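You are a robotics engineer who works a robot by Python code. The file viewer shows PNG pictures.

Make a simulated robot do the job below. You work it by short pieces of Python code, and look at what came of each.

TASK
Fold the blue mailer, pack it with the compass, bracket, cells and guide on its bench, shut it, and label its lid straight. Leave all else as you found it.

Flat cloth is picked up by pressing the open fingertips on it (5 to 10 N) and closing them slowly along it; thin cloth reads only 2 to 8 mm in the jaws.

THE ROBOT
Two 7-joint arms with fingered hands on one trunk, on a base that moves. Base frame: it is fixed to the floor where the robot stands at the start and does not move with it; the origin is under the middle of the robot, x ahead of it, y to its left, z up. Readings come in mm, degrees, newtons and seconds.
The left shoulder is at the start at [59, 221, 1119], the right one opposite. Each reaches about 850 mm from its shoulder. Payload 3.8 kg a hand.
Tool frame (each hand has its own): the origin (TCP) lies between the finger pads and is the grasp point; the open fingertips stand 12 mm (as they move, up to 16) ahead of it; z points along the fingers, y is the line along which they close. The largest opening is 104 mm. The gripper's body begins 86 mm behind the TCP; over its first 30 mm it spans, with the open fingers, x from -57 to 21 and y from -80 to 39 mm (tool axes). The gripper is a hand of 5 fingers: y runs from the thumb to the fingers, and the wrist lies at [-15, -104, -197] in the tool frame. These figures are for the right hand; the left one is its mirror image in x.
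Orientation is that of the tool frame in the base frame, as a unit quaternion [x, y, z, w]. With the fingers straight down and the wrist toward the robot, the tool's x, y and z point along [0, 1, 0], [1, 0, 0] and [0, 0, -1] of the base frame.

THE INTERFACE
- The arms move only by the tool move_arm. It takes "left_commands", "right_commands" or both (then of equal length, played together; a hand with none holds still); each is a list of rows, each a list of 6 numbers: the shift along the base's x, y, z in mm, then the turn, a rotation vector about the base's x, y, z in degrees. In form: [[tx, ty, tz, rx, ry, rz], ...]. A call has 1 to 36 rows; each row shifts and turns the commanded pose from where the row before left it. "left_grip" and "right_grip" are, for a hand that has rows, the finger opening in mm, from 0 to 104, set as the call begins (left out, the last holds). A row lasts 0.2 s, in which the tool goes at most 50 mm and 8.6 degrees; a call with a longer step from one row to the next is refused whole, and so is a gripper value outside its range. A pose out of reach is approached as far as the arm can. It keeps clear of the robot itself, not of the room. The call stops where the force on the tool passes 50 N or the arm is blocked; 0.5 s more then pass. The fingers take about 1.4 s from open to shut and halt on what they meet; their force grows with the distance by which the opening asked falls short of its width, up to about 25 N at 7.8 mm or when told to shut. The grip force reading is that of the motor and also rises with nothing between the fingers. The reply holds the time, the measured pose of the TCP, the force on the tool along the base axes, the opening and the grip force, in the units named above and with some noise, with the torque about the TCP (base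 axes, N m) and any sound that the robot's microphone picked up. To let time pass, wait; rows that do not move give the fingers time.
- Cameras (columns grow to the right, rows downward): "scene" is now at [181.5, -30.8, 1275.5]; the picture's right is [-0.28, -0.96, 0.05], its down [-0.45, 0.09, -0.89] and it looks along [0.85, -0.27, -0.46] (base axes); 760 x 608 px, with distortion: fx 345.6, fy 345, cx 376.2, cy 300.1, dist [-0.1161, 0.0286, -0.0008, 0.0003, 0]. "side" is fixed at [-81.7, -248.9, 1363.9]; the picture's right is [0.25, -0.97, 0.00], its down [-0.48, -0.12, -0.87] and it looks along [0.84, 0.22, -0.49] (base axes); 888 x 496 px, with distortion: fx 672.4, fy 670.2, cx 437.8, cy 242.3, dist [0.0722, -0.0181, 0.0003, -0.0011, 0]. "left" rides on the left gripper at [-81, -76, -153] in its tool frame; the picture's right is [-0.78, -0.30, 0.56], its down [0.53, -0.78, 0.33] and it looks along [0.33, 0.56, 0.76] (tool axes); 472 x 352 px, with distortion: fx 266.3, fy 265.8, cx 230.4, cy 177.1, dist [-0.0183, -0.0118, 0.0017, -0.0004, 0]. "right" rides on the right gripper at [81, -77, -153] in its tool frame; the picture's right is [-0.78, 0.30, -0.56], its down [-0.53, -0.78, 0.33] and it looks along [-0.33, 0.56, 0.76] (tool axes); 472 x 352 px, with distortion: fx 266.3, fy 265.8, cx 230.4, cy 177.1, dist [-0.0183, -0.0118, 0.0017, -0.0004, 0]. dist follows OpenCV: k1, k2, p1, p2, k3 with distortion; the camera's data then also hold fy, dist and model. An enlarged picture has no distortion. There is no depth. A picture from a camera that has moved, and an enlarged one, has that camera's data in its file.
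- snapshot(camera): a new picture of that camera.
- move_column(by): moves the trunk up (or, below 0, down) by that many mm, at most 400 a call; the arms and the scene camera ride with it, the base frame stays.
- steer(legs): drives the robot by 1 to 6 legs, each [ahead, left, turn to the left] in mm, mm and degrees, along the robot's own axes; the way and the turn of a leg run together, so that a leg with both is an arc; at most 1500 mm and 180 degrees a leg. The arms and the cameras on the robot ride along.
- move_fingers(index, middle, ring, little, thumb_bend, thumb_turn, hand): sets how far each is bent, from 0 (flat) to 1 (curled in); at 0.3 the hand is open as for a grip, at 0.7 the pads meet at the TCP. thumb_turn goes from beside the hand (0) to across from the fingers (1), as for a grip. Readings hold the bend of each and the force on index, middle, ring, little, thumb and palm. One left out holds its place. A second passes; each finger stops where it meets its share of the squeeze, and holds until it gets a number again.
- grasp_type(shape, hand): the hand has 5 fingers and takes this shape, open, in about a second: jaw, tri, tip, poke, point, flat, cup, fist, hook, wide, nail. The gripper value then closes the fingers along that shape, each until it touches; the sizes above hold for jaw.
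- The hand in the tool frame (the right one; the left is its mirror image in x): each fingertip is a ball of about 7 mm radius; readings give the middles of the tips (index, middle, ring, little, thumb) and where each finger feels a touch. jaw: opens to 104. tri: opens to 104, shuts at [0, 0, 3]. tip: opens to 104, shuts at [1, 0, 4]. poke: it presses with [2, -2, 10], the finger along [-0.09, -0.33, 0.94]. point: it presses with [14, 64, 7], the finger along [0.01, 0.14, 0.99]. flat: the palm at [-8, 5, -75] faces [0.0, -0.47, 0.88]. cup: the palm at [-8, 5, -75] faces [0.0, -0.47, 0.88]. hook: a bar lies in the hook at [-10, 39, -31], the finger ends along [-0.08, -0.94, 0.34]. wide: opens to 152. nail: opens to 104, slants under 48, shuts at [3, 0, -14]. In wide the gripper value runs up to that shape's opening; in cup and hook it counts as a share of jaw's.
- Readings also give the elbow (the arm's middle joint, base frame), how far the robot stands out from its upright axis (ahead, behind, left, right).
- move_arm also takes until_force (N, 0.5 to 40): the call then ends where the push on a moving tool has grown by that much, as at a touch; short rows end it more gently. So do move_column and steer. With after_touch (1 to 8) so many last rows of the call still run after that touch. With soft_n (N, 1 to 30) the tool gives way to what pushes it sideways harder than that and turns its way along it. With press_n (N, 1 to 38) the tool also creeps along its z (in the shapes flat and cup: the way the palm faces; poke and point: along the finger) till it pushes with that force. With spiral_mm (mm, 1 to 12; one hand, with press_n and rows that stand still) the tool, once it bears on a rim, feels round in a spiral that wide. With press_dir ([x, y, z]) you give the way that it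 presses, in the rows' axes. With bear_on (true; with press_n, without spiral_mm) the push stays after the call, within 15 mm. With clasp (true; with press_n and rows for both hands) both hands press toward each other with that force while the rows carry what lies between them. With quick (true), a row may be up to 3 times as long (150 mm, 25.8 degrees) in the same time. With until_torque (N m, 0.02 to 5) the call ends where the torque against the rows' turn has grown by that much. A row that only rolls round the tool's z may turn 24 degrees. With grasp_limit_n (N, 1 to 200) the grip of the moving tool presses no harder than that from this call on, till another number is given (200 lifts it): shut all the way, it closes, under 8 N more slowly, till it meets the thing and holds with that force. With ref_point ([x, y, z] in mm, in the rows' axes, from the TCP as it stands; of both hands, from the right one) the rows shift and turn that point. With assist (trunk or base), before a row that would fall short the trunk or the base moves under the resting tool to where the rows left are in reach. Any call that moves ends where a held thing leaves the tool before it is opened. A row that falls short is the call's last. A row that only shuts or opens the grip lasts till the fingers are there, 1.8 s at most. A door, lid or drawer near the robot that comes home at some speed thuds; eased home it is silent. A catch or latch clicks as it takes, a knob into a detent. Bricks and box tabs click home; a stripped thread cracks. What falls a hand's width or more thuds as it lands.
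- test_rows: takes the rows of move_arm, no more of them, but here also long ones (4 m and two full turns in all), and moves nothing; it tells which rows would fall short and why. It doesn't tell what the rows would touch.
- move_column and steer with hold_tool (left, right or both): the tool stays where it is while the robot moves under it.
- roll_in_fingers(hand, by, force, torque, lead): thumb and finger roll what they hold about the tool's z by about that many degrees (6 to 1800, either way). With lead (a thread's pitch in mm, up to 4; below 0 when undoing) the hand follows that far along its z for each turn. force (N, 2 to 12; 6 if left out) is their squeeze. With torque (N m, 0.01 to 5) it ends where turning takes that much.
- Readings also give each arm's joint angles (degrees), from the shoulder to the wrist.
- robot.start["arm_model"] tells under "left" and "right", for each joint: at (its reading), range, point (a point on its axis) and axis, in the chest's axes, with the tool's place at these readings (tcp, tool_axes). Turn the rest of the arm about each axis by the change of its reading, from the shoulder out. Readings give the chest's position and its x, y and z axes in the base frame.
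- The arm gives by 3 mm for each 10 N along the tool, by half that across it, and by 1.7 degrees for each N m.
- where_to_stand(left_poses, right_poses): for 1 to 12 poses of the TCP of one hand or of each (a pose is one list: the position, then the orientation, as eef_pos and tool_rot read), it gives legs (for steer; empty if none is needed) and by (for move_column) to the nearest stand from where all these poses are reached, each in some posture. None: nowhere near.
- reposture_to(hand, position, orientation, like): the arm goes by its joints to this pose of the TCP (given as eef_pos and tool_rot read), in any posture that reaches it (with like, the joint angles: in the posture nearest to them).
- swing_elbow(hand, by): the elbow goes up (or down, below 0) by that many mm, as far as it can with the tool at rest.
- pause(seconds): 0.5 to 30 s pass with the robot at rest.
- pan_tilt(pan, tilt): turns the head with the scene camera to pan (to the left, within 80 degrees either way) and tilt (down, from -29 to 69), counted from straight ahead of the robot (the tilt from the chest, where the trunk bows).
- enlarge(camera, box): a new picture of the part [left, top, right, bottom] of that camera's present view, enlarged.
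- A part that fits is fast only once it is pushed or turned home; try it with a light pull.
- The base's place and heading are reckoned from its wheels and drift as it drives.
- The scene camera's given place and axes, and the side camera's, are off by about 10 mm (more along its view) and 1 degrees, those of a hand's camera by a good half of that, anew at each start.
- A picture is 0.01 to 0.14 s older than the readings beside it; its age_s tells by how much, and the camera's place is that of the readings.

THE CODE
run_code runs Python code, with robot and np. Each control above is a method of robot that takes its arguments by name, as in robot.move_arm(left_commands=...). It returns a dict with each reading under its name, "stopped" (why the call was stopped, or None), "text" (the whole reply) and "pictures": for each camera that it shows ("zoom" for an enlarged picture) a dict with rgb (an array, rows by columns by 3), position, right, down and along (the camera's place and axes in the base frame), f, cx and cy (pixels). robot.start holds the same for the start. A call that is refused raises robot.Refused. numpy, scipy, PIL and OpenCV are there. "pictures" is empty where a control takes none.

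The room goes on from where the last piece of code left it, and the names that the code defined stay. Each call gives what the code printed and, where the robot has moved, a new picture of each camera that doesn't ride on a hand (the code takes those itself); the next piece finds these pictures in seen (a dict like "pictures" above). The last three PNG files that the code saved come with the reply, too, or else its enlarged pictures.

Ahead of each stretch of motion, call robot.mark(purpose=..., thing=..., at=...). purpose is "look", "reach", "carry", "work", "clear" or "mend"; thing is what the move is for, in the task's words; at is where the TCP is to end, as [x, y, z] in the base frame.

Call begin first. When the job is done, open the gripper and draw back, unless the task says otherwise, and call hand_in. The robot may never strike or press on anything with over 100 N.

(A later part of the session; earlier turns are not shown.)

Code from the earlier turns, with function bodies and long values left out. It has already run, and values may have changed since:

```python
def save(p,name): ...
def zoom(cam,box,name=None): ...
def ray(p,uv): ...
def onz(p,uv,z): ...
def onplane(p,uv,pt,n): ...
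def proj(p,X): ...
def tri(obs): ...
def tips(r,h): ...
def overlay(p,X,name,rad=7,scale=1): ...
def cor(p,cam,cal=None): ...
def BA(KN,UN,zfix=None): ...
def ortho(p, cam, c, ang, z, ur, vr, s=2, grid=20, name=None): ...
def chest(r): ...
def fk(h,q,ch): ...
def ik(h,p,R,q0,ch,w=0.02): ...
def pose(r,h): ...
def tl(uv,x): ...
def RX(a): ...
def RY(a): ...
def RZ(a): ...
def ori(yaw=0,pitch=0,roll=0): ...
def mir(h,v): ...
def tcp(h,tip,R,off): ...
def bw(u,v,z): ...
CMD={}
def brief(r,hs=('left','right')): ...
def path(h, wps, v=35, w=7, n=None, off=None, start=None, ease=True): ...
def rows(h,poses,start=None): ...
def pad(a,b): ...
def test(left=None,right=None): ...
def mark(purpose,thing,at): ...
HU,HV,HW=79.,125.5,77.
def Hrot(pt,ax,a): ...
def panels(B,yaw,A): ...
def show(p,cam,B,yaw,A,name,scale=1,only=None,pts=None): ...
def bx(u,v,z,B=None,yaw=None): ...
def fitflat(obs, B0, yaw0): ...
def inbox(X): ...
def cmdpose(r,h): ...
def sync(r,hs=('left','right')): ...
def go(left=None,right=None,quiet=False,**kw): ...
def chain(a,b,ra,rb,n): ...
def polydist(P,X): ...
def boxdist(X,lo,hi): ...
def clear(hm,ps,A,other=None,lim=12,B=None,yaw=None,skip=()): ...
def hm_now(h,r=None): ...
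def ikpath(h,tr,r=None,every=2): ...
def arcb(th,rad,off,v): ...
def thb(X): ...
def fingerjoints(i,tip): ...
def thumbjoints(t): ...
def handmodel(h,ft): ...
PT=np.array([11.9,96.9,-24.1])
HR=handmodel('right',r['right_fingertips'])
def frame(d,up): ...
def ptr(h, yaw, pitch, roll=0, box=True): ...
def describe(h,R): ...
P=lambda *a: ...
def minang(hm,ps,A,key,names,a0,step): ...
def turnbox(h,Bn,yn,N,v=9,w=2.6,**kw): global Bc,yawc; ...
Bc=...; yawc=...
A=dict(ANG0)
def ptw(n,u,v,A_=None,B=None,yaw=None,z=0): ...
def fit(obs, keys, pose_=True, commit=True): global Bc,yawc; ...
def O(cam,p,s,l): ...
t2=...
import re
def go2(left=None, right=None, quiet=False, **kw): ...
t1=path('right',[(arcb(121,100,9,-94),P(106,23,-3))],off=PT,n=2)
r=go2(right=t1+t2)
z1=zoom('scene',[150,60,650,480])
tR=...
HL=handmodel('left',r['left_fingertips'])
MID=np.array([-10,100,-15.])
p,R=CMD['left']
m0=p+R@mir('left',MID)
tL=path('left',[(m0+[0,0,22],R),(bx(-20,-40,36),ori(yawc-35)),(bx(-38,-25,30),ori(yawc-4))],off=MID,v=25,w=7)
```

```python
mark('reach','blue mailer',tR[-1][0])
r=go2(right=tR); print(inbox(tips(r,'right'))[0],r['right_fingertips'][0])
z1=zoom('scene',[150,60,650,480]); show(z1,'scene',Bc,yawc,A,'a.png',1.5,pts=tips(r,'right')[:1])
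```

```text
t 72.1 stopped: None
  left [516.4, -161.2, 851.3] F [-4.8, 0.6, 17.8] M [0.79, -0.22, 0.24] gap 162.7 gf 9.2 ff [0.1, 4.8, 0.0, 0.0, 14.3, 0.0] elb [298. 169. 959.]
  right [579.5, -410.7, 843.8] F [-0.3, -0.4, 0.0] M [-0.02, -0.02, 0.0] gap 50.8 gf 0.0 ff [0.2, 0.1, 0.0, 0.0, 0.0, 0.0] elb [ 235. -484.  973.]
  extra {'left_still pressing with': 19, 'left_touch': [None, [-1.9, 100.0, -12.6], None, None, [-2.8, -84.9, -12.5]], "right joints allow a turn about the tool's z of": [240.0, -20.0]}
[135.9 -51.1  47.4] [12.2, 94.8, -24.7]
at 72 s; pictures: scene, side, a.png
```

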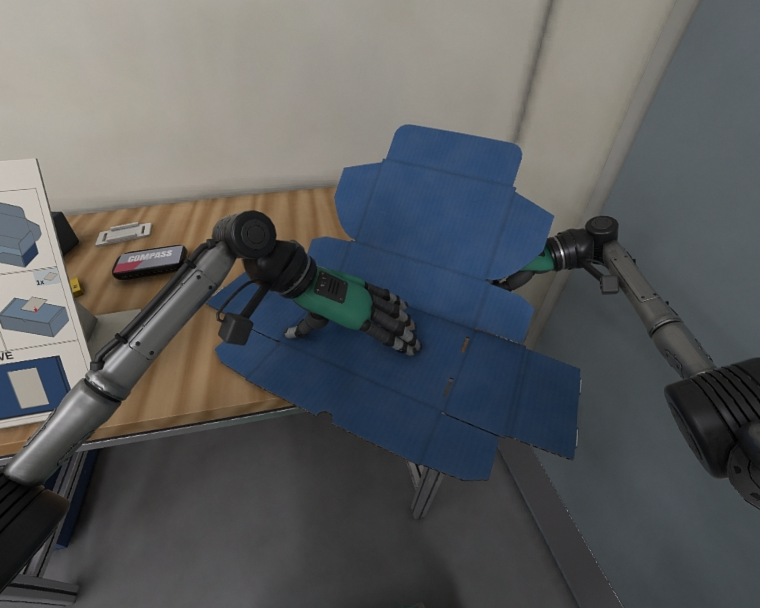

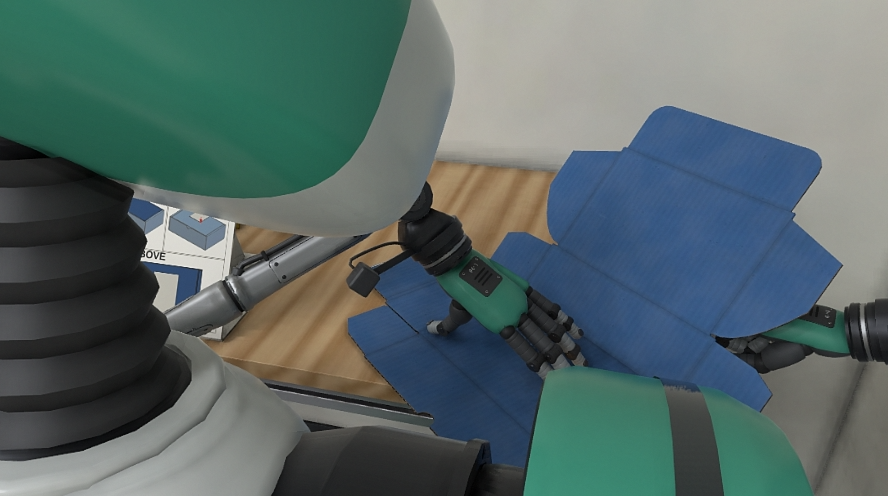

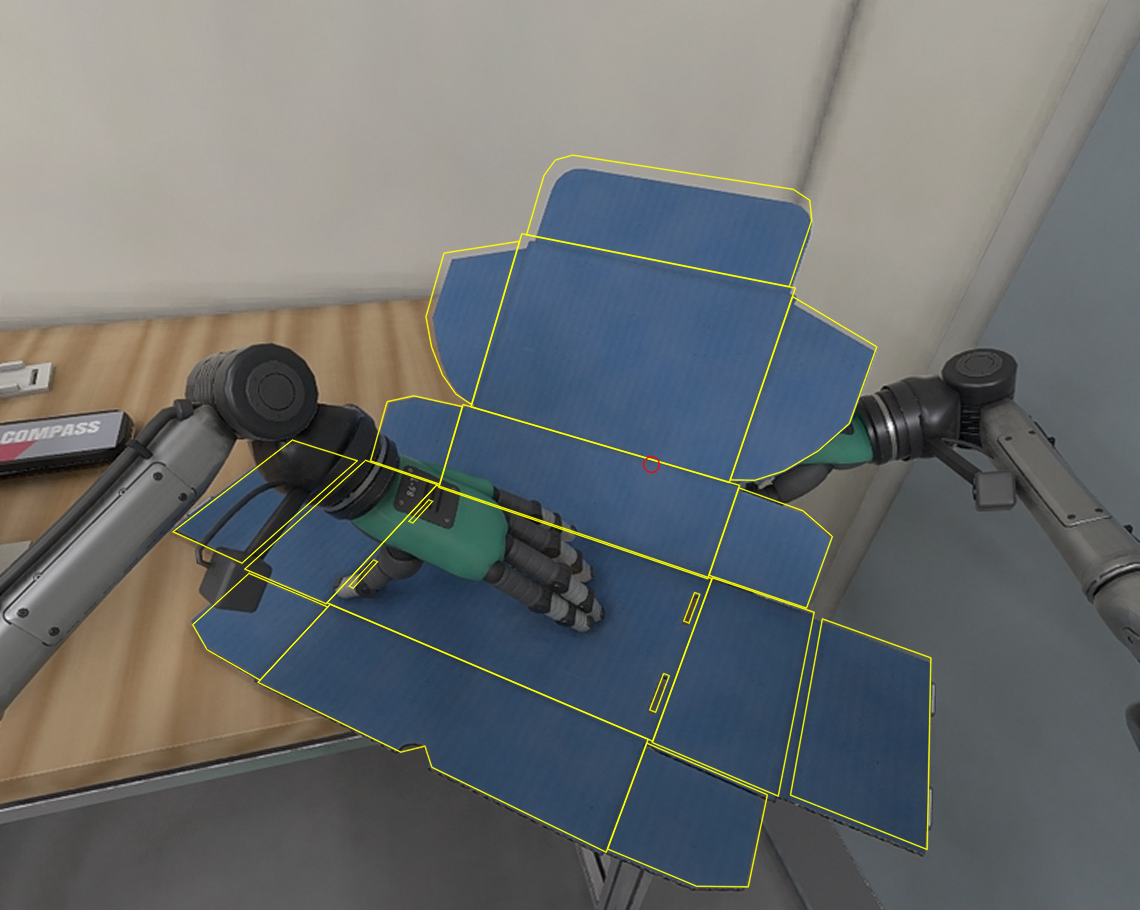

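```python
A['back']=49
sync(r,['left']); p,R=CMD['left']; m0=p+R@mir('left',MID)
tL=path('left',[(m0+[0,0,24],R),(bx(-20,-40,38),ori(yawc-35)),(bx(-40,-25,32),ori(yawc-4))],off=MID,v=25,w=7.5)
mark('reach','blue mailer',tL[-1][0])
r=go2(left=tL,quiet=True)
r=robot.grasp_type(shape='flat',hand='left'); sync(r,['left']); brief(r,['left']); print(r['left_fingertips'],r['left_bend']); print(inbox(tips(r,'left')))
z1=zoom('scene',[150,160,650,520]); show(z1,'scene',Bc,yawc,A,'a.png',1.5,pts=tips(r,'left'))
```

```text
left off by [129.8 -17.9 -20.2]
t 73.1 stopped: stopped in row 3 (left hand): the held thing left the tool; the commanded pose is now the measured one
  left [519.0, -160.6, 860.1] F [-0.6, -0.1, 0.1] M [-0.02, 0.02, 0.0] gap 161.2 gf 0.0 ff [0.0, 0.0, 0.0, 0.0, 0.0, 0.1] elb [303. 171. 958.]
  right [582.7, -411.2, 842.2] F [-0.2, 0.7, -0.4] M [-0.01, 0.03, 0.03] gap 50.8 gf 0.0 ff [0.1, 0.0, 0.0, 0.0, 0.0, 0.1] elb [ 235. -484.  973.]
  extra {"left joints allow a turn about the tool's z of": [120.0, -150.0], 'stopped in row 3 (left hand)': 'the held thing left the tool; the commanded pose is now the measured one'}
t 77.2 stopped: None
  left [387.2, -140.6, 879.8] F [1.1, 0.0, -0.1] M [-0.01, -0.03, -0.01] gap 0.0 gf 0.1 ff [0.0, 0.1, 0.1, 0.1, 0.0, 0.0] elb [240. 209. 902.]
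[[-10.8, 93.1, -21.0], [10.1, 105.7, -19.4], [32.3, 95.8, -20.0], [53.3, 74.9, -35.8], [-53.2, 51.3, -46.4]] [0.01, 0.0, 0.0, 0.01, 0.33, 0.07]
[[-51.4 -45.5  38.1]
 [-37.2 -25.6  36.6]
 [-45.4  -2.7  37.1]
 [-64.8  19.8  52.7]
 [-96.5 -84.6  63.2]]
at 77 s; pictures: scene, side, a.png
```

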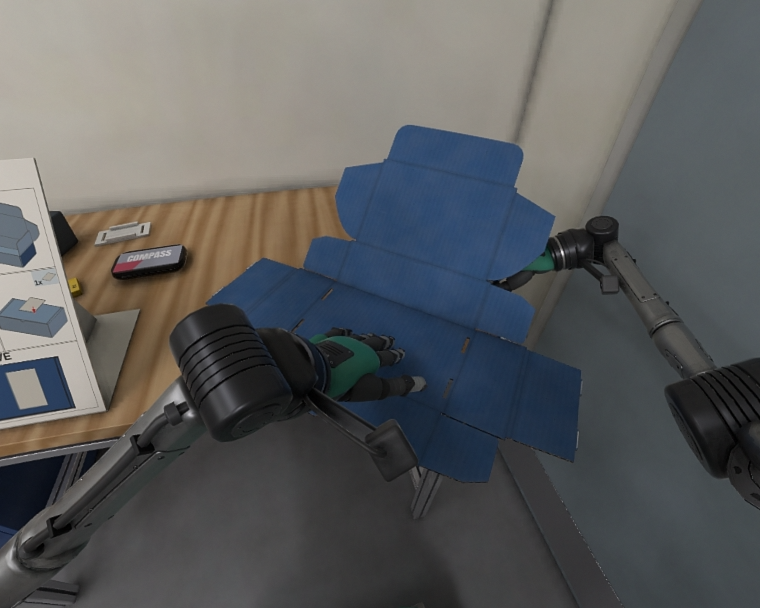

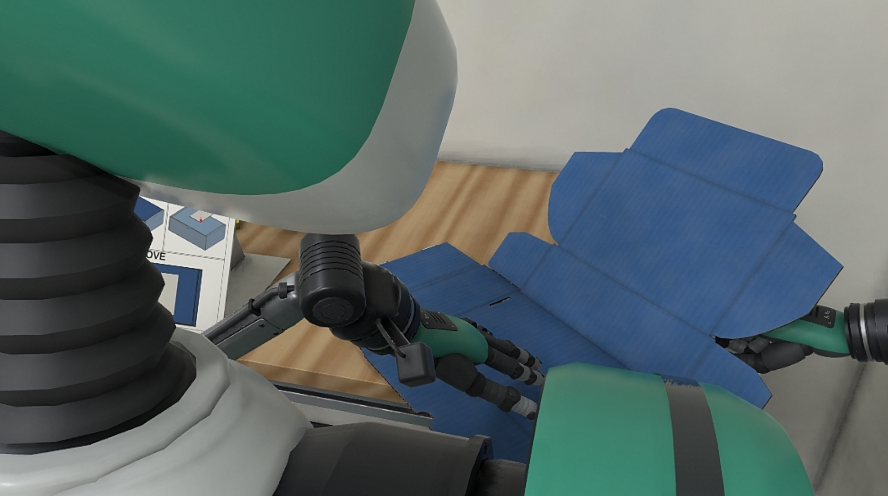

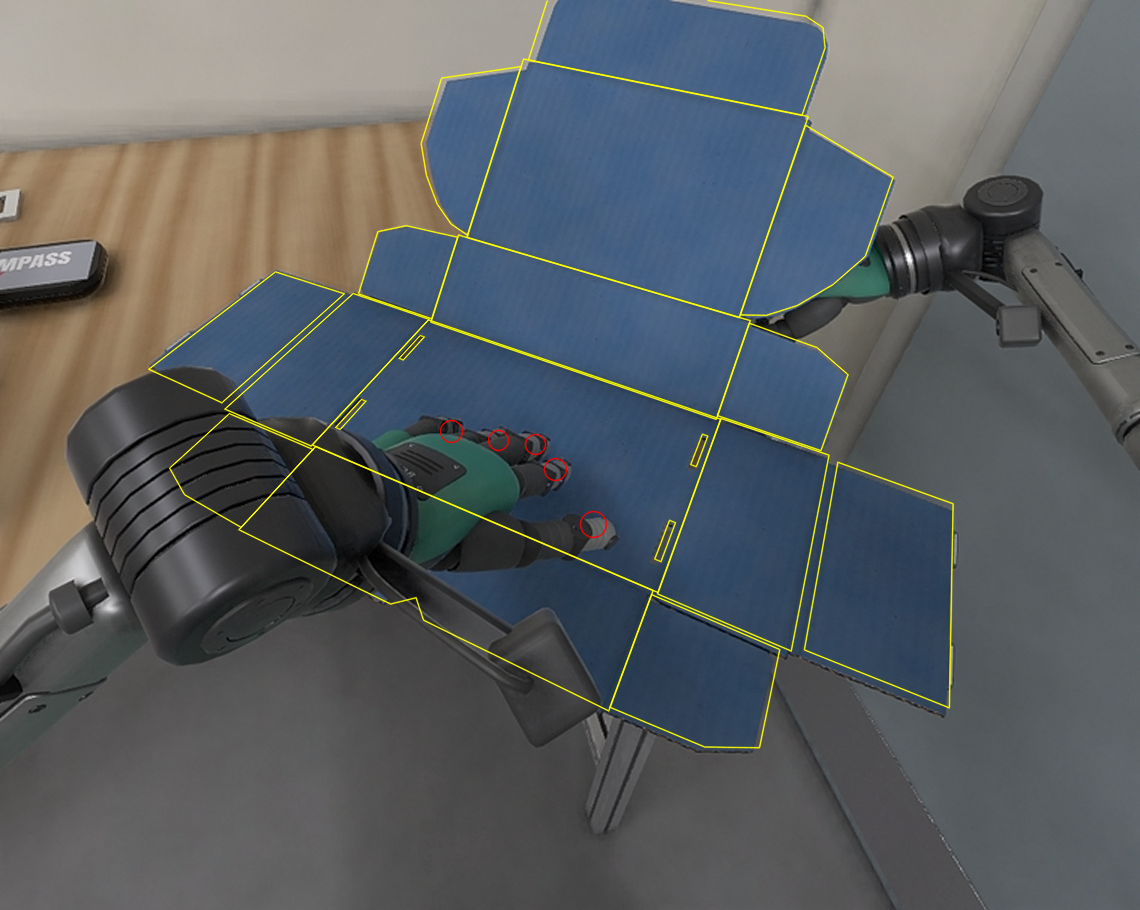

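```python
HL=handmodel('left',r['left_fingertips']); MIDF=np.array([-10,97,-20.])
tL=path('left',[(bx(-42,-25,9),ori(yawc-3,-15))],off=MIDF,v=12,w=4)
print(clear(HL,tL[-1],A,None,lim=15)); test(left=tL)
for th in (140,145,150,155,160): print(th,clear(HL,tL[-1],dict(back=th),lim=15,skip=('base','front')))
mark('reach','blue mailer',tL[-1][0])
r=go2(left=tL,quiet=True)
r=go(left=[CMD['left']]*4,press_n=10,press_dir=[0,0,-1],bear_on=True); print(inbox(tips(r,'left')))
LH=hm_now('left'); sync(r,['right'])
def pb(th,tilt=35,rad=70,v=-48,rl=0):
    return arcb(th,rad,9,v)
wp=[(arcb(62,72,9,-48),P(120,14,0)),(arcb(85,72,9,-48),P(118,24,0)),(arcb(110,72,9,-48),P(112,34,0)),(arcb(130,72,9,-48),P(105,42,0)),(arcb(152,72,9,-48),P(98,48,0))]
tC=path('right',wp,off=PT,v=13,w=4); a=49
for i,ps in enumerate(tC):
    a=minang(HR,ps,{},'back',['back','lid'],max(a,int(thb(ps[0]+ps[1]@PT))-3),1)
    print(i,'back',a,clear(HR,ps,dict(back=a),LH,lim=12))
test(right=tC); ikpath('right',tC,every=4)
```

```text
base:ringD2 front:thumb6 table:ringD4
6 rows: every row is in reach
left fingertips at the last pose, as now bent (base frame): [[451.0, -217.0, 872.0], [475.0, -211.0, 873.0], [482.0, -188.0, 873.0], [479.0, -155.0, 882.0], [388.0, -215.0, 886.0]]
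140 table:ringD4
145 table:ringD4
150 table:ringD4
155 tuck:wrist13 table:ringD4
160 lid:littleP5 tuck:wrist-11 table:ringD4
left off by [  1.2  -3.2 -11.1]
t 80.3 stopped: None
  left [395.9, -153.6, 818.3] F [-0.7, 0.5, 5.3] M [-0.31, -0.34, 0.0] gap 0.0 gf 0.1 ff [2.8, 1.2, 0.8, 0.0, 0.0, 0.0] elb [177. 254. 876.]
  right [581.3, -410.9, 843.6] F [-0.7, -0.1, 0.4] M [-0.02, -0.03, 0.0] gap 50.8 gf 0.1 ff [0.1, 0.0, 0.0, 0.0, 0.0, 0.1] elb [ 235. -484.  973.]
  extra {'left_mean force': [-0.41, 0.55, 3.2], 'left_still pressing with': 10, 'left_touch': [[-11.2, 95.1, -18.8], [11.1, 106.2, -16.1], [31.1, 97.6, -18.7], None, None], 'right_mean force': [0.03, -0.11, -0.04], "left joints allow a turn about the tool's z of": [230.0, -80.0]}
[[-43.1 -47.8   5. ]
 [-29.7 -26.7   5.7]
 [-39.4  -5.3   5.7]
 [-63.6  19.6  11.5]
 [-88.4 -74.8  15.9]]
0 back 52 back:indexD1 lid:indexM0
1 back 60 back:indexD1 lid:indexD1
2 back 69 back:indexD0 lid:indexD1
3 back 78 back:indexD1 lid:indexD2
4 back 85 back:indexD0 lid:indexD1
5 back 94 back:indexD1 lid:indexD3
6 back 102 back:indexD0 lid:indexD2
7 back 110 back:indexD1 lid:indexD2
8 back 117 back:indexD1 lid:indexD2
9 back 124 back:indexD1 lid:indexD2 ebr:thumbD11
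10 back 131 back:indexD1 lid:indexD1 ebr:thumbD9 wr:thumbD9
11 back 139 back:indexD0 lid:indexD1 ebr:thumbD8 wr:thumbD8
12 back 147 back:indexD0 lid:indexD1 ebr:thumb8 wr:thumbD8
13 back 152 back:indexD1 lid:indexD2 ebr:thumb10 wr:thumbD10
14 rows: every row is in reach
right fingertips at the last pose, as now bent (base frame): [[497.0, -262.0, 905.0], [456.0, -351.0, 954.0], [466.0, -362.0, 960.0], [476.0, -368.0, 966.0], [454.0, -310.0, 915.0]]
   0 [ 52.  42. -15.  53. 106. -91. -87.] 0.0 elb [ 228. -488.  973.]
   4 [ 43.  52. -14.  79. 101. -85. -69.] 0.0 elb [ 186. -523.  980.]
   8 [ 36.  61. -13. 102.  93. -80. -46.] 0.0 elb [ 149. -552. 1002.]
   12 [ 33.  67. -16. 118.  82. -79. -23.] 0.0 elb [ 134. -564. 1018.]
   13 [ 33.  67. -16. 119.  81. -80. -20.] 0.0 elb [ 133. -564. 1019.]
at 80 s; pictures: scene, side
```

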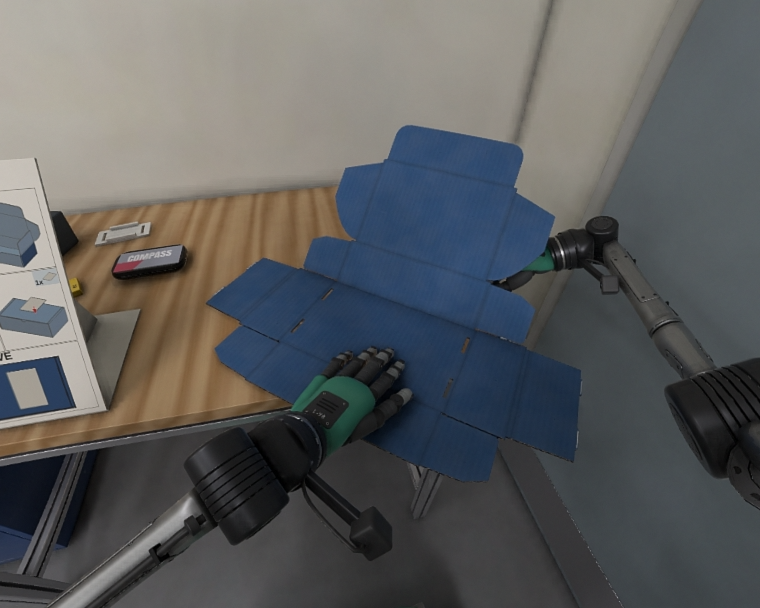

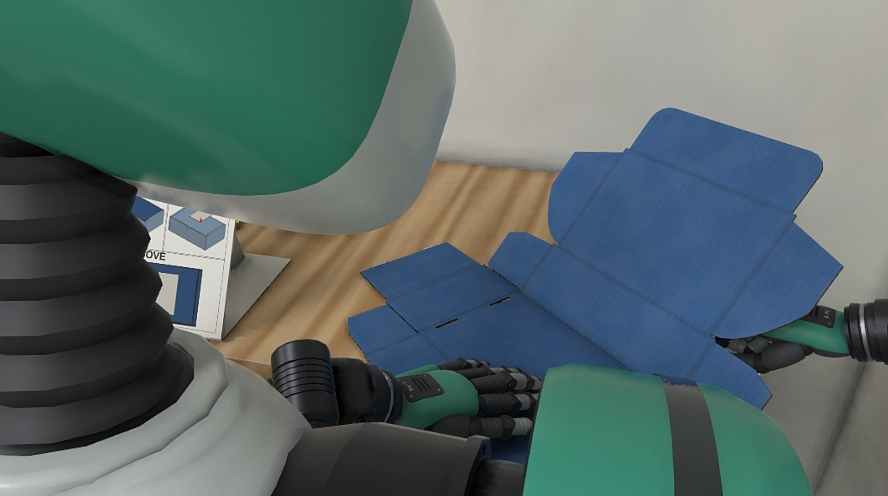

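```python
mark('work','blue mailer',tC[-1][0])
r=go2(right=tC+[tC[-1]]*5); print(inbox(tips(r,'right'))[0],r['right_fingertips'][0]); print(inbox(tips(r,'left')))
A['back']=148
z1=zoom('scene',[100,160,650,560]); show(z1,'scene',Bc,yawc,A,'a.png',1.5,pts=tips(r,'right')[:1])
```

```text
t 84.6 stopped: None
  left [397.1, -153.8, 818.0] F [-0.8, 1.6, 10.4] M [-0.69, -0.78, 0.09] gap 0.0 gf 0.0 ff [3.4, 6.9, 0.5, 0.0, 0.0, 0.1] elb [175. 252. 876.]
  right [453.6, -350.5, 897.5] F [4.7, -4.8, 8.1] M [0.58, -0.18, -0.35] gap 51.9 gf 5.0 ff [4.1, 0.0, 0.1, 0.1, 6.2, 0.1] elb [ 131. -566. 1020.]
  extra {'left_mean force': [-0.85, 2.22, 11.3], 'left_still pressing with': 10, 'left_touch': [[-11.8, 93.7, -18.0], [10.6, 104.1, -14.9], [32.1, 94.7, -18.1], None, None], 'right_mean force': [4.52, -6.89, 7.04], 'right_touch': [[9.9, 97.9, -23.2], None, None, None, [21.7, 37.3, -21.4]], "right joints allow a turn about the tool's z of": [90.0, -170.0]}
[ 30.4 -46.3  45.9] [5.5, 97.1, -25.9]
[[-44.1 -47.9   5.1]
 [-31.6 -25.    3.6]
 [-39.6  -4.2   5.8]
 [-64.1  20.3  12.8]
 [-88.8 -74.1  16.5]]
at 85 s; pictures: scene, side, a.png
```

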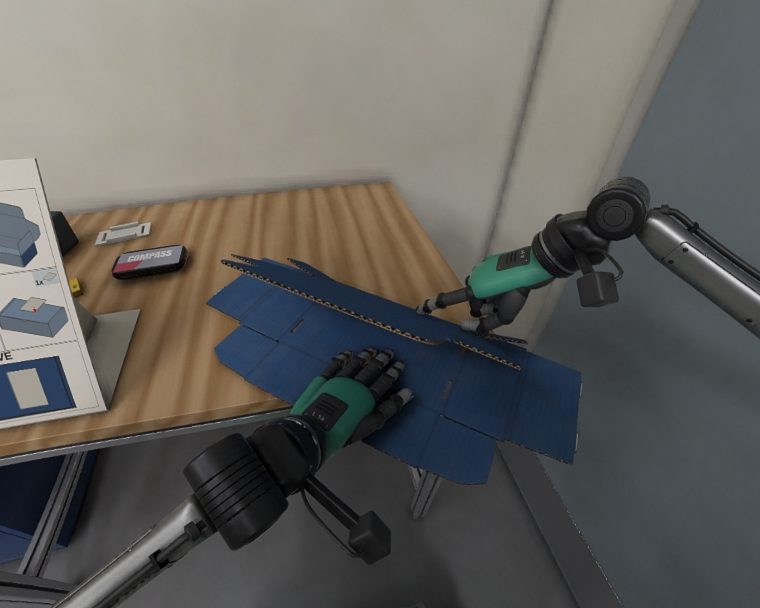

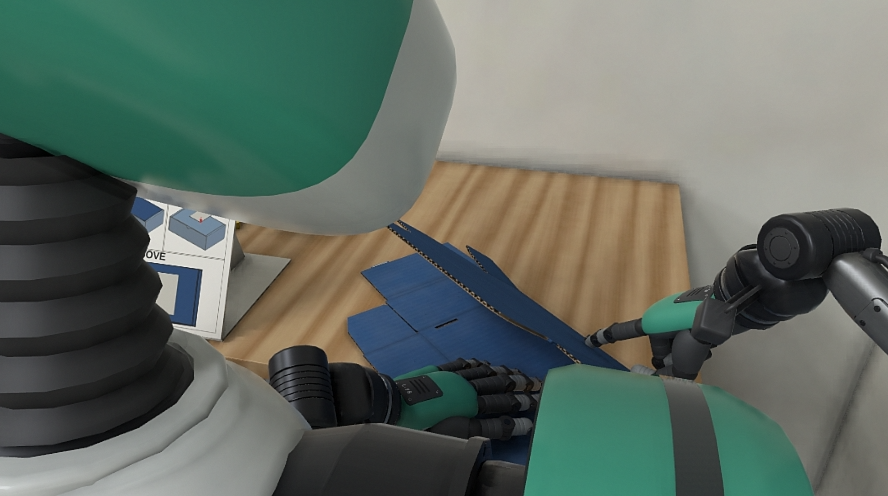

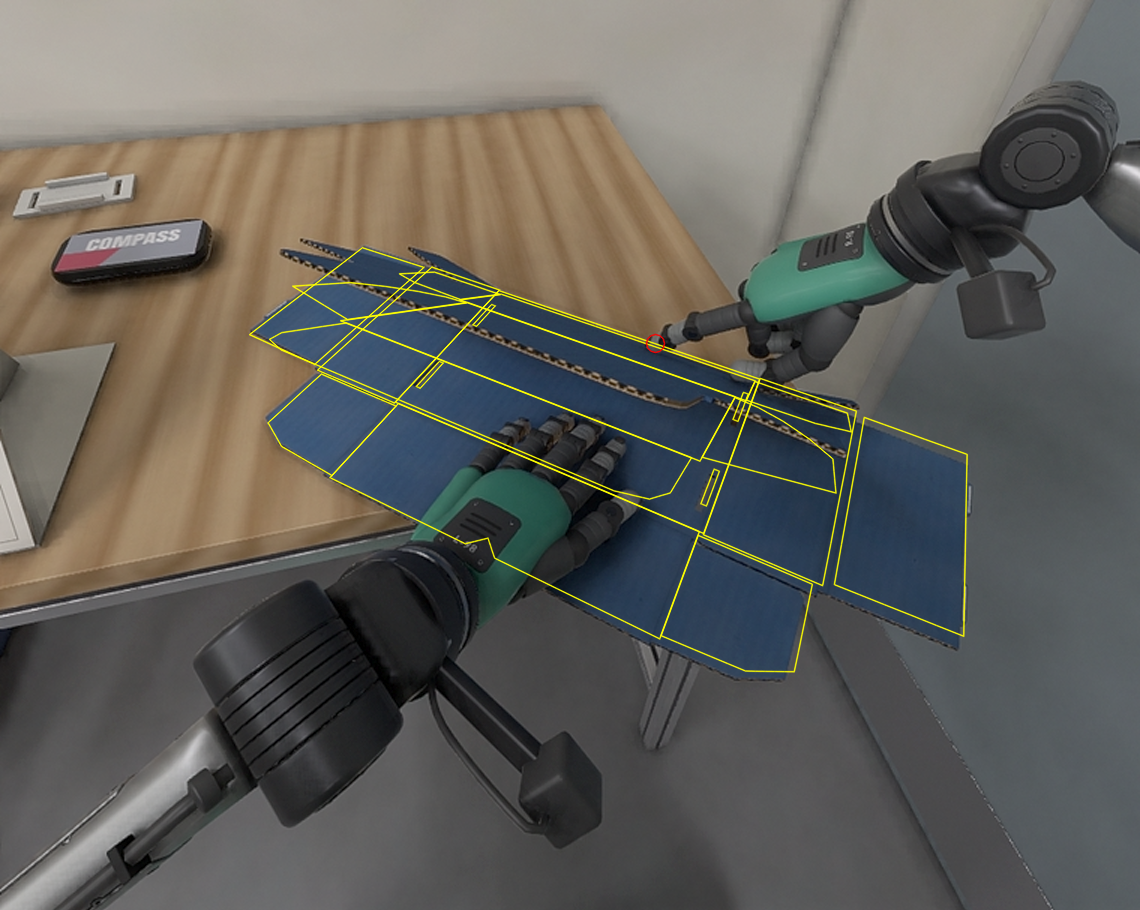

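```python
A['back']=136
fit(O('scene',z1,1.5,[(301,241,'wl',280,182),(845,453,'wr',280,-182),(409,249,'ebl',139,197),(855,403,'ebr',139,-197),(702,399,'lid',309.5,-114.5),(268,423,'efl',-139,197),(249,334,'il',-74,284),(429,375,'base',-42,119),(708,490,'base',-42,-119)])+O('side',seen['side'],1,[(468,247,'ebl',139,197),(360,271,'il',-74,284),(446,243,'il',74,284)]),['back','lid','wl','wr','ebl','ebr'])
sync(r,['right'])
tE=path('right',[(arcb(131,72,9,-48),P(105,42,0))],off=PT,v=10,w=4)
r=go2(right=tE)
for k in range(3):
    r=robot.pause(seconds=3); print(r['clock'],r['right_mean force'],r['right_finger forces'],r['right_fingertips'][0])
z1=zoom('scene',[100,160,650,560]); show(z1,'scene',Bc,yawc,{**A,'back':126},'a.png',1.5,pts=tips(r,'right')[:1])
```

```text
fit [ 512.7 -209.8  863.3] -41.2 {'back': np.float64(148.0), 'lid': np.float64(-12.6), 'wl': np.float64(-2.9), 'wr': np.float64(1.2), 'ebl': np.float64(-18.8), 'ebr': np.float64(-19.7)} res [ 0.7  0.3  0.7  0.3 -0.4 -1.   1.1  0.1  5.3  1.9 -1.6 -2.7  0.7 -2.4 -0.8 -1.1 -1.3  1.  -3.9 -2.3 -1.4  2.1  1.4 -1.2]
right off by [-11.6   7.2  -2.6]
t 85.8 stopped: stopped in row 4 (right hand): the held thing left the tool; the commanded pose is now the measured one
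  left [397.1, -153.2, 818.4] F [0.2, 0.6, 9.8] M [-0.58, -0.7, 0.08] gap 0.0 gf 0.0 ff [0.1, 8.2, 0.5, 0.0, 0.0, 0.1] elb [175. 252. 874.]
  right [460.1, -355.4, 902.5] F [0.0, -0.4, 3.7] M [0.26, -0.13, -0.05] gap 50.1 gf 0.9 ff [2.6, 0.0, 0.0, 0.0, 0.1, 0.0] elb [ 129. -571. 1018.]
  extra {'left_still pressing with': 10, 'left_touch': [None, [10.3, 104.9, -15.5], [33.2, 96.1, -18.6], None, None], 'right_touch': [[17.0, 96.2, -20.2], None, None, None, None], "right joints allow a turn about the tool's z of": [100.0, -160.0], 'stopped in row 4 (right hand)': 'the held thing left the tool; the commanded pose is now the measured one'}
t 86.9 stopped: None
  left [397.5, -153.1, 818.4] F [-0.8, 0.7, 9.9] M [-0.69, -0.79, 0.09] gap 0.0 gf 0.1 ff [1.2, 8.3, 0.3, 0.1, 0.1, 0.0] elb [175. 253. 874.]
  right [472.7, -362.0, 902.1] F [2.1, -1.1, 0.6] M [0.06, 0.03, -0.16] gap 49.2 gf 0.7 ff [1.8, 0.0, 0.0, 0.0, 0.0, 0.0] elb [ 134. -560. 1014.]
  extra {'left_still pressing with': 10, 'left_touch': [[-11.4, 94.5, -18.5], [10.0, 104.8, -14.3], None, None, None], 'right_touch': [[21.5, 99.2, -20.9], None, None, None, None], "right joints allow a turn about the tool's z of": [110.0, -150.0]}
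89.9 [0.87, -0.86, 0.61] [0.0, 0.0, 0.0, 0.0, 1.3, 0.0] [8.3, 102.7, -34.2]
92.9 [1.0, -0.7, 1.05] [0.0, 0.0, 0.1, 0.1, 1.2, 0.0] [5.6, 101.9, -32.3]
95.9 [1.02, -0.54, 0.86] [1.7, 0.1, 0.0, 0.2, 0.1, 0.0] [9.4, 99.8, -28.8]
at 96 s; pictures: scene, side, a.png
```

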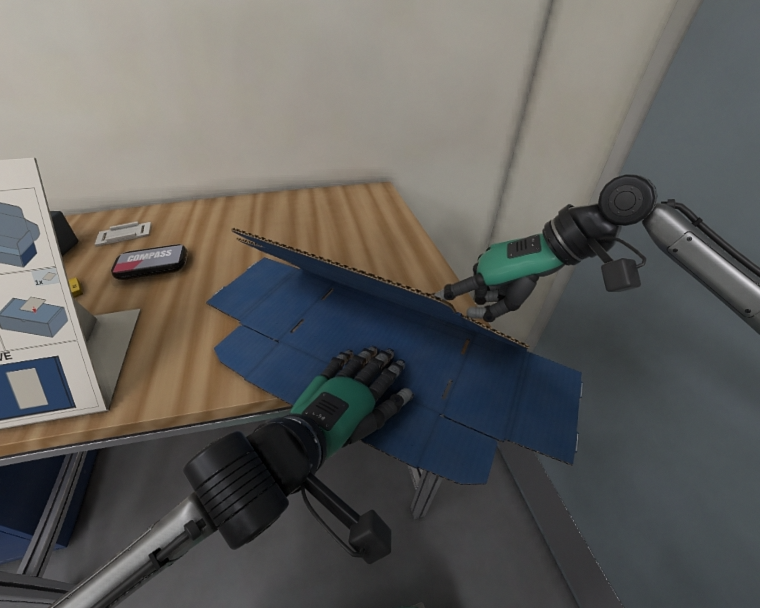

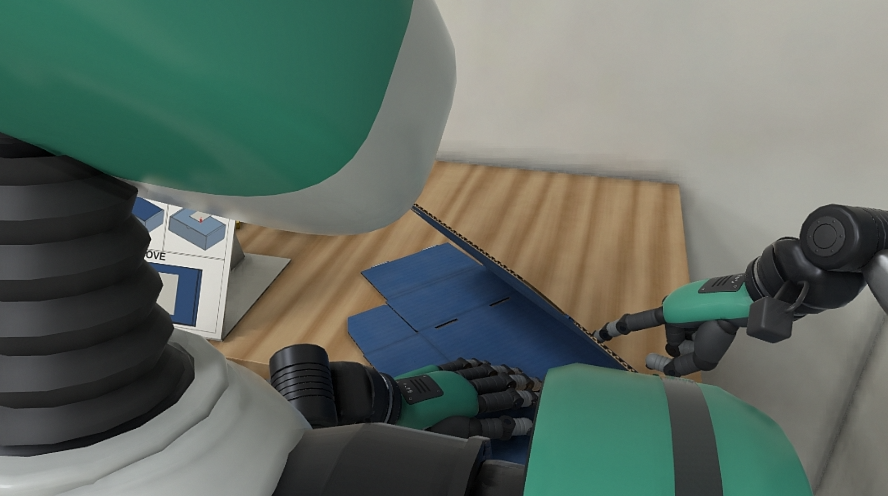

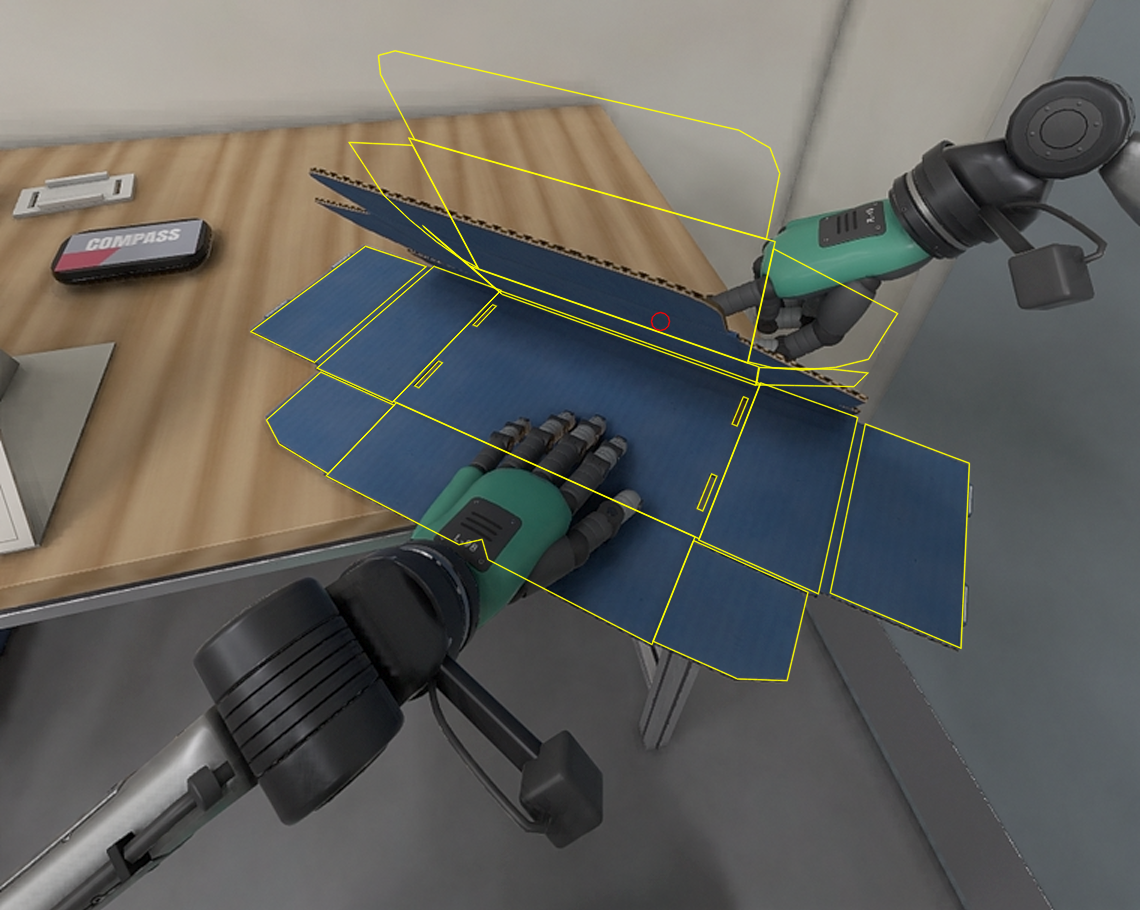

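```python
A.update(lid=0,wl=0,wr=0,ebl=0,ebr=0,back=75); sync(r,['right'])
t2=path('right',[(arcb(108,72,9,-52),P(108,34,0)),(arcb(86,70,10,-75),P(110,27,0)),(bx(113,-120,55),P(108,24,0)),(bx(112,-178,43),P(105,24,0))],off=PT,v=17,w=5)
for i,ps in enumerate(t2): print(i,np.round(inbox(ps[0]+ps[1]@PT)),clear(HR,ps,dict(back=max(72,thb(ps[0]+ps[1]@PT))),LH,lim=10))
mark('reach','blue mailer',t2[-1][0])
r=go2(right=t2); print(inbox(tips(r,'right'))[0],r['right_fingertips'][0])
z1=zoom('scene',[150,60,650,480]); show(z1,'scene',Bc,yawc,A,'a.png',1.5,pts=tips(r,'right')[:1])
```

```text
0 [ 45. -48.  62.] back:indexD1 lid:indexD2 ebr:thumbD9
1 [ 58. -49.  68.] back:indexD0 lid:indexD1 ebr:thumbD9
2 [ 73. -57.  70.] back:indexD0 lid:indexD2 ebr:thumbD9
3 [ 86. -67.  69.] back:indexD0 lid:indexD2
4 [ 97. -79.  67.] back:indexD0 lid:indexD1 wr:indexP6
5 [105. -94.  63.] back:indexD0 lid:indexM-0 ebr:indexM9 wr:indexM1
6 [ 110. -109.   58.] back:indexD1 lid:indexD2 ebr:indexD2 wr:indexM1
7 [ 114. -124.   54.] back:indexD8 ebr:indexD6 wr:indexM8
8 [ 116. -141.   50.] ebr:indexM9
9 [ 115. -157.   47.] ebr:indexM9
10 [ 113. -171.   44.] ebr:indexM8
11 [ 112. -178.   43.] ebr:indexM7
t 100.2 stopped: None
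  left [397.5, -153.2, 818.6] F [-1.1, 1.5, 9.7] M [-0.63, -0.79, 0.07] gap 0.0 gf 0.0 ff [0.5, 9.0, 0.0, 0.0, 0.0, 0.0] elb [174. 254. 874.]
  right [446.5, -500.7, 857.3] F [-0.4, -0.5, 0.8] M [0.02, -0.02, -0.02] gap 52.6 gf 0.0 ff [0.0, 0.0, 0.1, 0.0, 0.1, 0.1] elb [  55. -560.  987.]
  extra {'left_still pressing with': 10, 'left_touch': [[-11.9, 93.8, -19.2], [11.1, 105.1, -15.4], None, None, None], "right joints allow a turn about the tool's z of": [210.0, -120.0]}
[ 112.3 -178.7   44.3] [12.1, 97.6, -27.0]
at 100 s; pictures: scene, side, a.png
```

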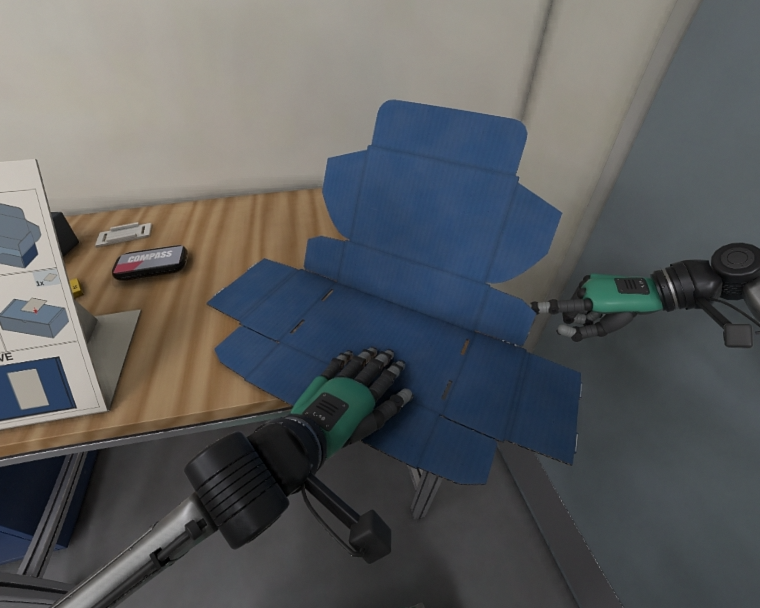

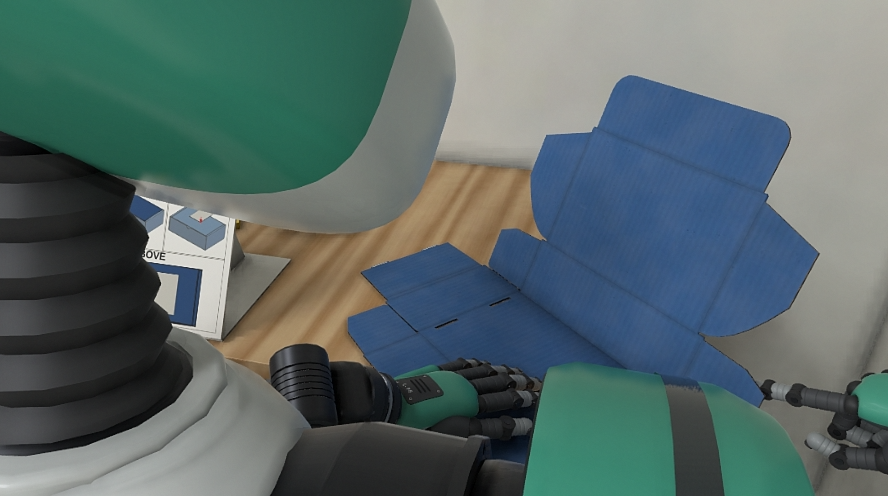

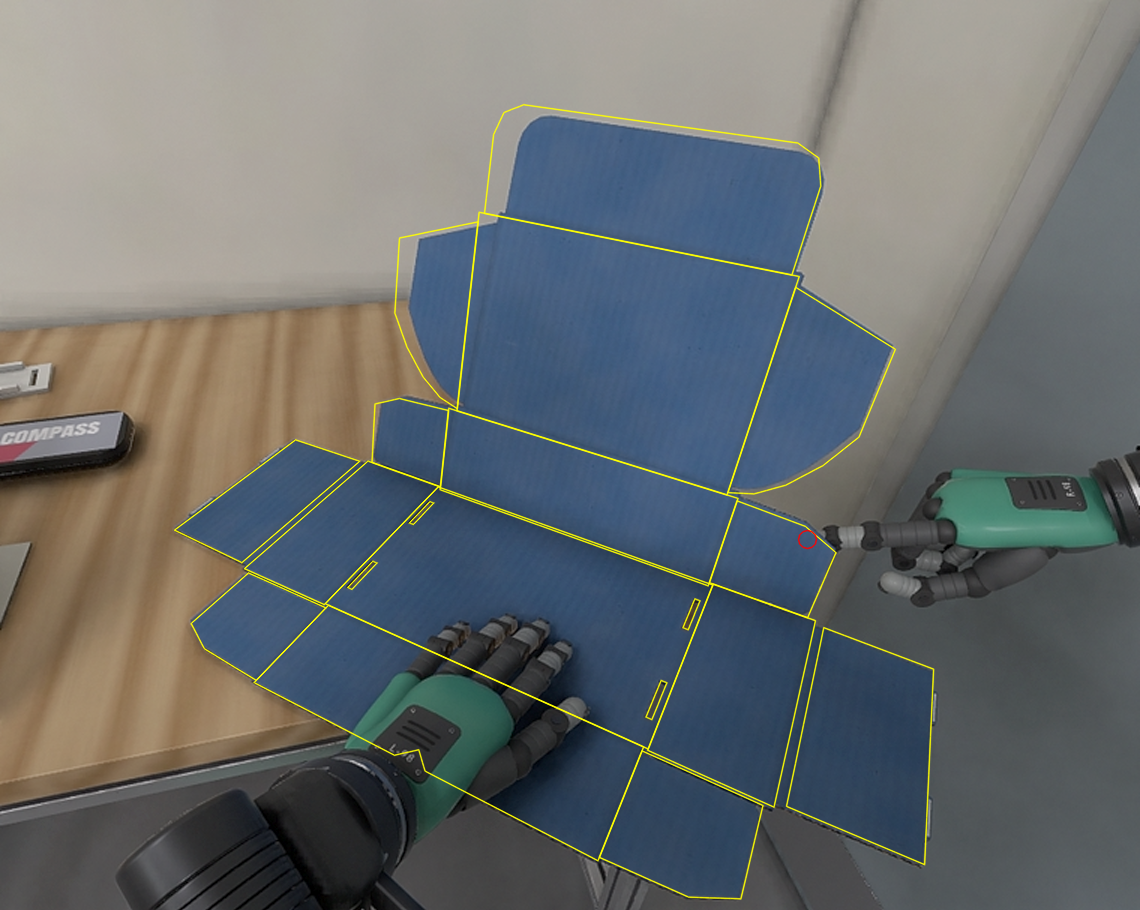

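```python
fit(O('scene',z1,1.5,[(498,213,'lid',309.5,114.5),(803,274,'lid',309.5,-114.5),(419,239,'wl',280,182),(895,347,'wr',280,-182),(733,491,'back',156,-122.5),(692,614,'base',42,-119),(656,699,'base',-42,-119),(421,513,'base',42,119),(362,575,'base',-42,119),(191,624,'efl',-139,197),(376,403,'ebl',139,197)])+O('side',seen['side'],1,[(593,127,'lid',309.5,114.5),(768,195,'lid',309.5,-114.5),(546,135,'wl',280,182),(819,254,'wr',280,-182),(502,229,'ebl',139,197)]),['back','lid','wl','wr','ebl'])
sync(r,['right']); LH=hm_now('left')
def earpt(name,phi,wall,h=33,rad=55,off=9):
    s=1 if name[2]=='l' else -1; k=1 if name[1]=='b' else -1
    a={**A,name:phi,('back' if k>0 else 'front'):wall}
    return ptw(name,k*(HU+h),s*(122.5+rad),a,z=-1.5-off)
wp=[(earpt('ebr',8,73,36),P(104,27,0)),(earpt('ebr',40,77),P(100,32,0)),(earpt('ebr',75,74),P(94,35,0)),(earpt('ebr',110,68),P(88,37,0)),(earpt('ebr',142,62),P(84,38,0))]
tE=path('right',wp,off=PT,v=12,w=4); a=0
for i,ps in enumerate(tE):
    wl=np.interp(a,[0,40,75,110,142],[71,77,74,68,62]); a=minang(HR,ps,{**A,'back':wl},'ebr',['ebr'],a+(8 if i>2 else 0),1)
    print(i,np.round(inbox(ps[0]+ps[1]@PT)),'ear',a,clear(HR,ps,{**A,'back':wl,'ebr':a},LH,lim=12))
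test(right=tE); ikpath('right',tE,every=4)
```

```text
fit [ 512.4 -209.7  863.3] -41.2 {'back': np.float64(67.1), 'lid': np.float64(-1.1), 'wl': np.float64(-0.9), 'wr': np.float64(2.6), 'ebl': np.float64(-0.8)} res [ 0.6  1.5 -0.8  1.   0.6  0.3 -1.8 -1.9  4.2  1.9 -0.8 -0.4  0.   0.  -0.1 -0.5 -0.2 -0.3 -0.5 -0.5  3.7 -1.3 -1.   1.  -1.2  0.5 -0.4 -0.4  0.4
 -1.4 -3.1 -0.4]
0 [ 108. -179.   39.] ear 0 ebr:indexM3
1 [  99. -179.   34.] ear 4 ebr:indexM1
2 [  88. -178.   33.] ear 12 ebr:indexM0
3 [  76. -177.   34.] ear 22 ebr:indexD0 ir:thumb10
4 [  65. -175.   36.] ear 33 ebr:indexD1 ir:thumb11
5 [  56. -168.   38.] ear 44 ebr:indexD1
6 [  49. -159.   40.] ear 56 ebr:indexD1
7 [  42. -150.   43.] ear 68 ebr:indexD0
8 [  37. -140.   46.] ear 80 ebr:indexD1
9 [  37. -129.   48.] ear 92 ebr:indexD1
10 [  39. -117.   49.] ear 104 ebr:indexD1
11 [  43. -106.   50.] ear 115 ebr:indexD0
12 [ 49. -96.  49.] ear 127 ebr:indexD1
13 [ 55. -88.  48.] ear 136 ebr:indexD0
14 [ 58. -85.  47.] ear 144 ebr:indexD3
15 rows: every row is in reach
right fingertips at the last pose, as now bent (base frame): [[499.0, -310.0, 914.0], [429.0, -392.0, 944.0], [436.0, -405.0, 950.0], [443.0, -414.0, 955.0], [443.0, -347.0, 912.0]]
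   0 [ -4.  61.  24.  94. 108. -77. -70.] 0.0 elb [  54. -559.  986.]
   4 [-17.  56.  35. 111.  99. -76. -57.] 0.0 elb [  15. -551.  978.]
   8 [-21.  56.  37. 126.  87. -73. -35.] 0.0 elb [   4. -551.  982.]
   12 [-15.  66.  27. 128.  80. -66. -17.] 0.0 elb [  38. -571. 1012.]
   14 [-12.  70.  22. 127.  79. -63. -13.] 0.0 elb [  52. -577. 1027.]
at 100 s; pictures: scene, side
```

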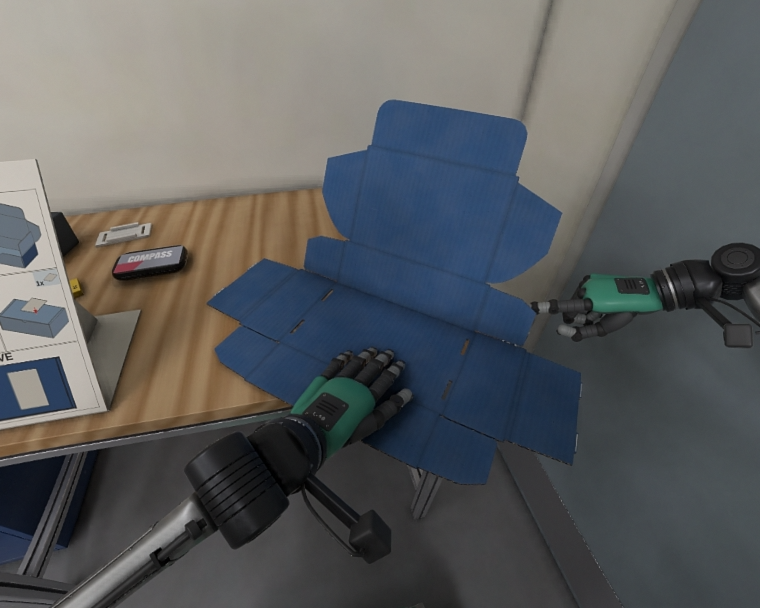

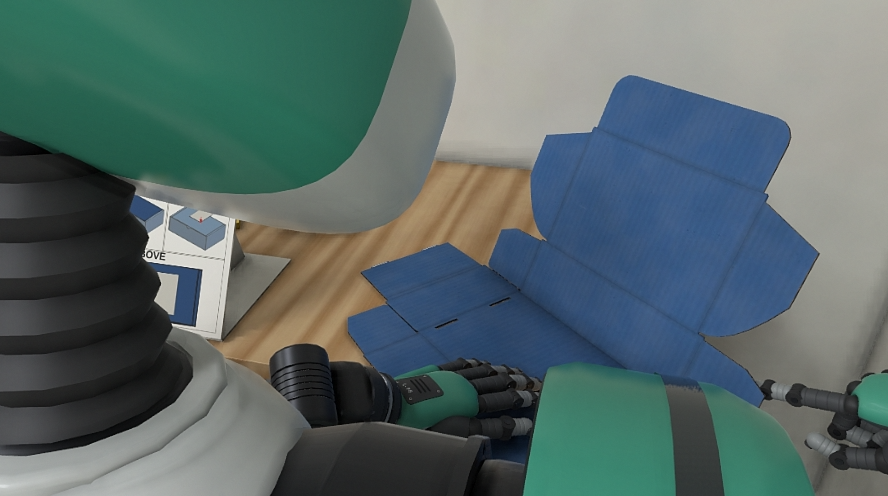

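```python
wp=[(earpt('ebr',8,70,36),P(104,27,0)),(earpt('ebr',40,74,31),P(100,33,0)),(earpt('ebr',75,70,25),P(94,37,0)),(earpt('ebr',110,65,20),P(88,39,0)),(earpt('ebr',140,61,20),P(84,40,0))]
tE=path('right',wp,off=PT,v=12,w=4)
print([clear(HR,ps,{**A},LH,lim=10,skip=('ebr',)) for ps in tE])
mark('work','blue mailer',tE[-1][0])
r=go2(right=tE+[tE[-1]]*2); print(inbox(tips(r,'right'))[0],r['right_fingertips'][0])
z1=zoom('scene',[330,200,630,440]); show(z1,'scene',Bc,yawc,{**A,'ebr':132,'back':62},'a.png',1.3,pts=tips(r,'right')[:1])
```

```text
['', '', '', '', '', '', '', '', '', '', '', '', '', '', '']
t 104.2 stopped: None
  left [397.1, -152.7, 818.6] F [-0.4, 1.6, 9.7] M [-0.6, -0.76, 0.08] gap 0.0 gf 0.1 ff [0.4, 8.8, 0.0, 0.0, 0.0, 0.0] elb [175. 253. 875.]
  right [424.5, -378.9, 879.2] F [-0.5, 0.0, 0.4] M [0.02, -0.07, 0.03] gap 51.6 gf 0.6 ff [0.5, 0.1, 0.0, 0.0, 0.1, 0.0] elb [  52. -580. 1037.]
  extra {'left_mean force': [-0.15, 0.71, 9.11], 'left_still pressing with': 10, 'left_touch': [[-11.8, 94.7, -19.1], [10.5, 105.4, -15.2], None, None, None], 'right_mean force': [-0.38, -0.44, -0.04], 'right_touch': [[17.3, 106.0, -27.2], None, None, None, None], "right joints allow a turn about the tool's z of": [90.0, -180.0]}
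[ 42.3 -86.2  38.8] [19.7, 96.4, -25.5]
at 105 s; pictures: scene, side, a.png
```

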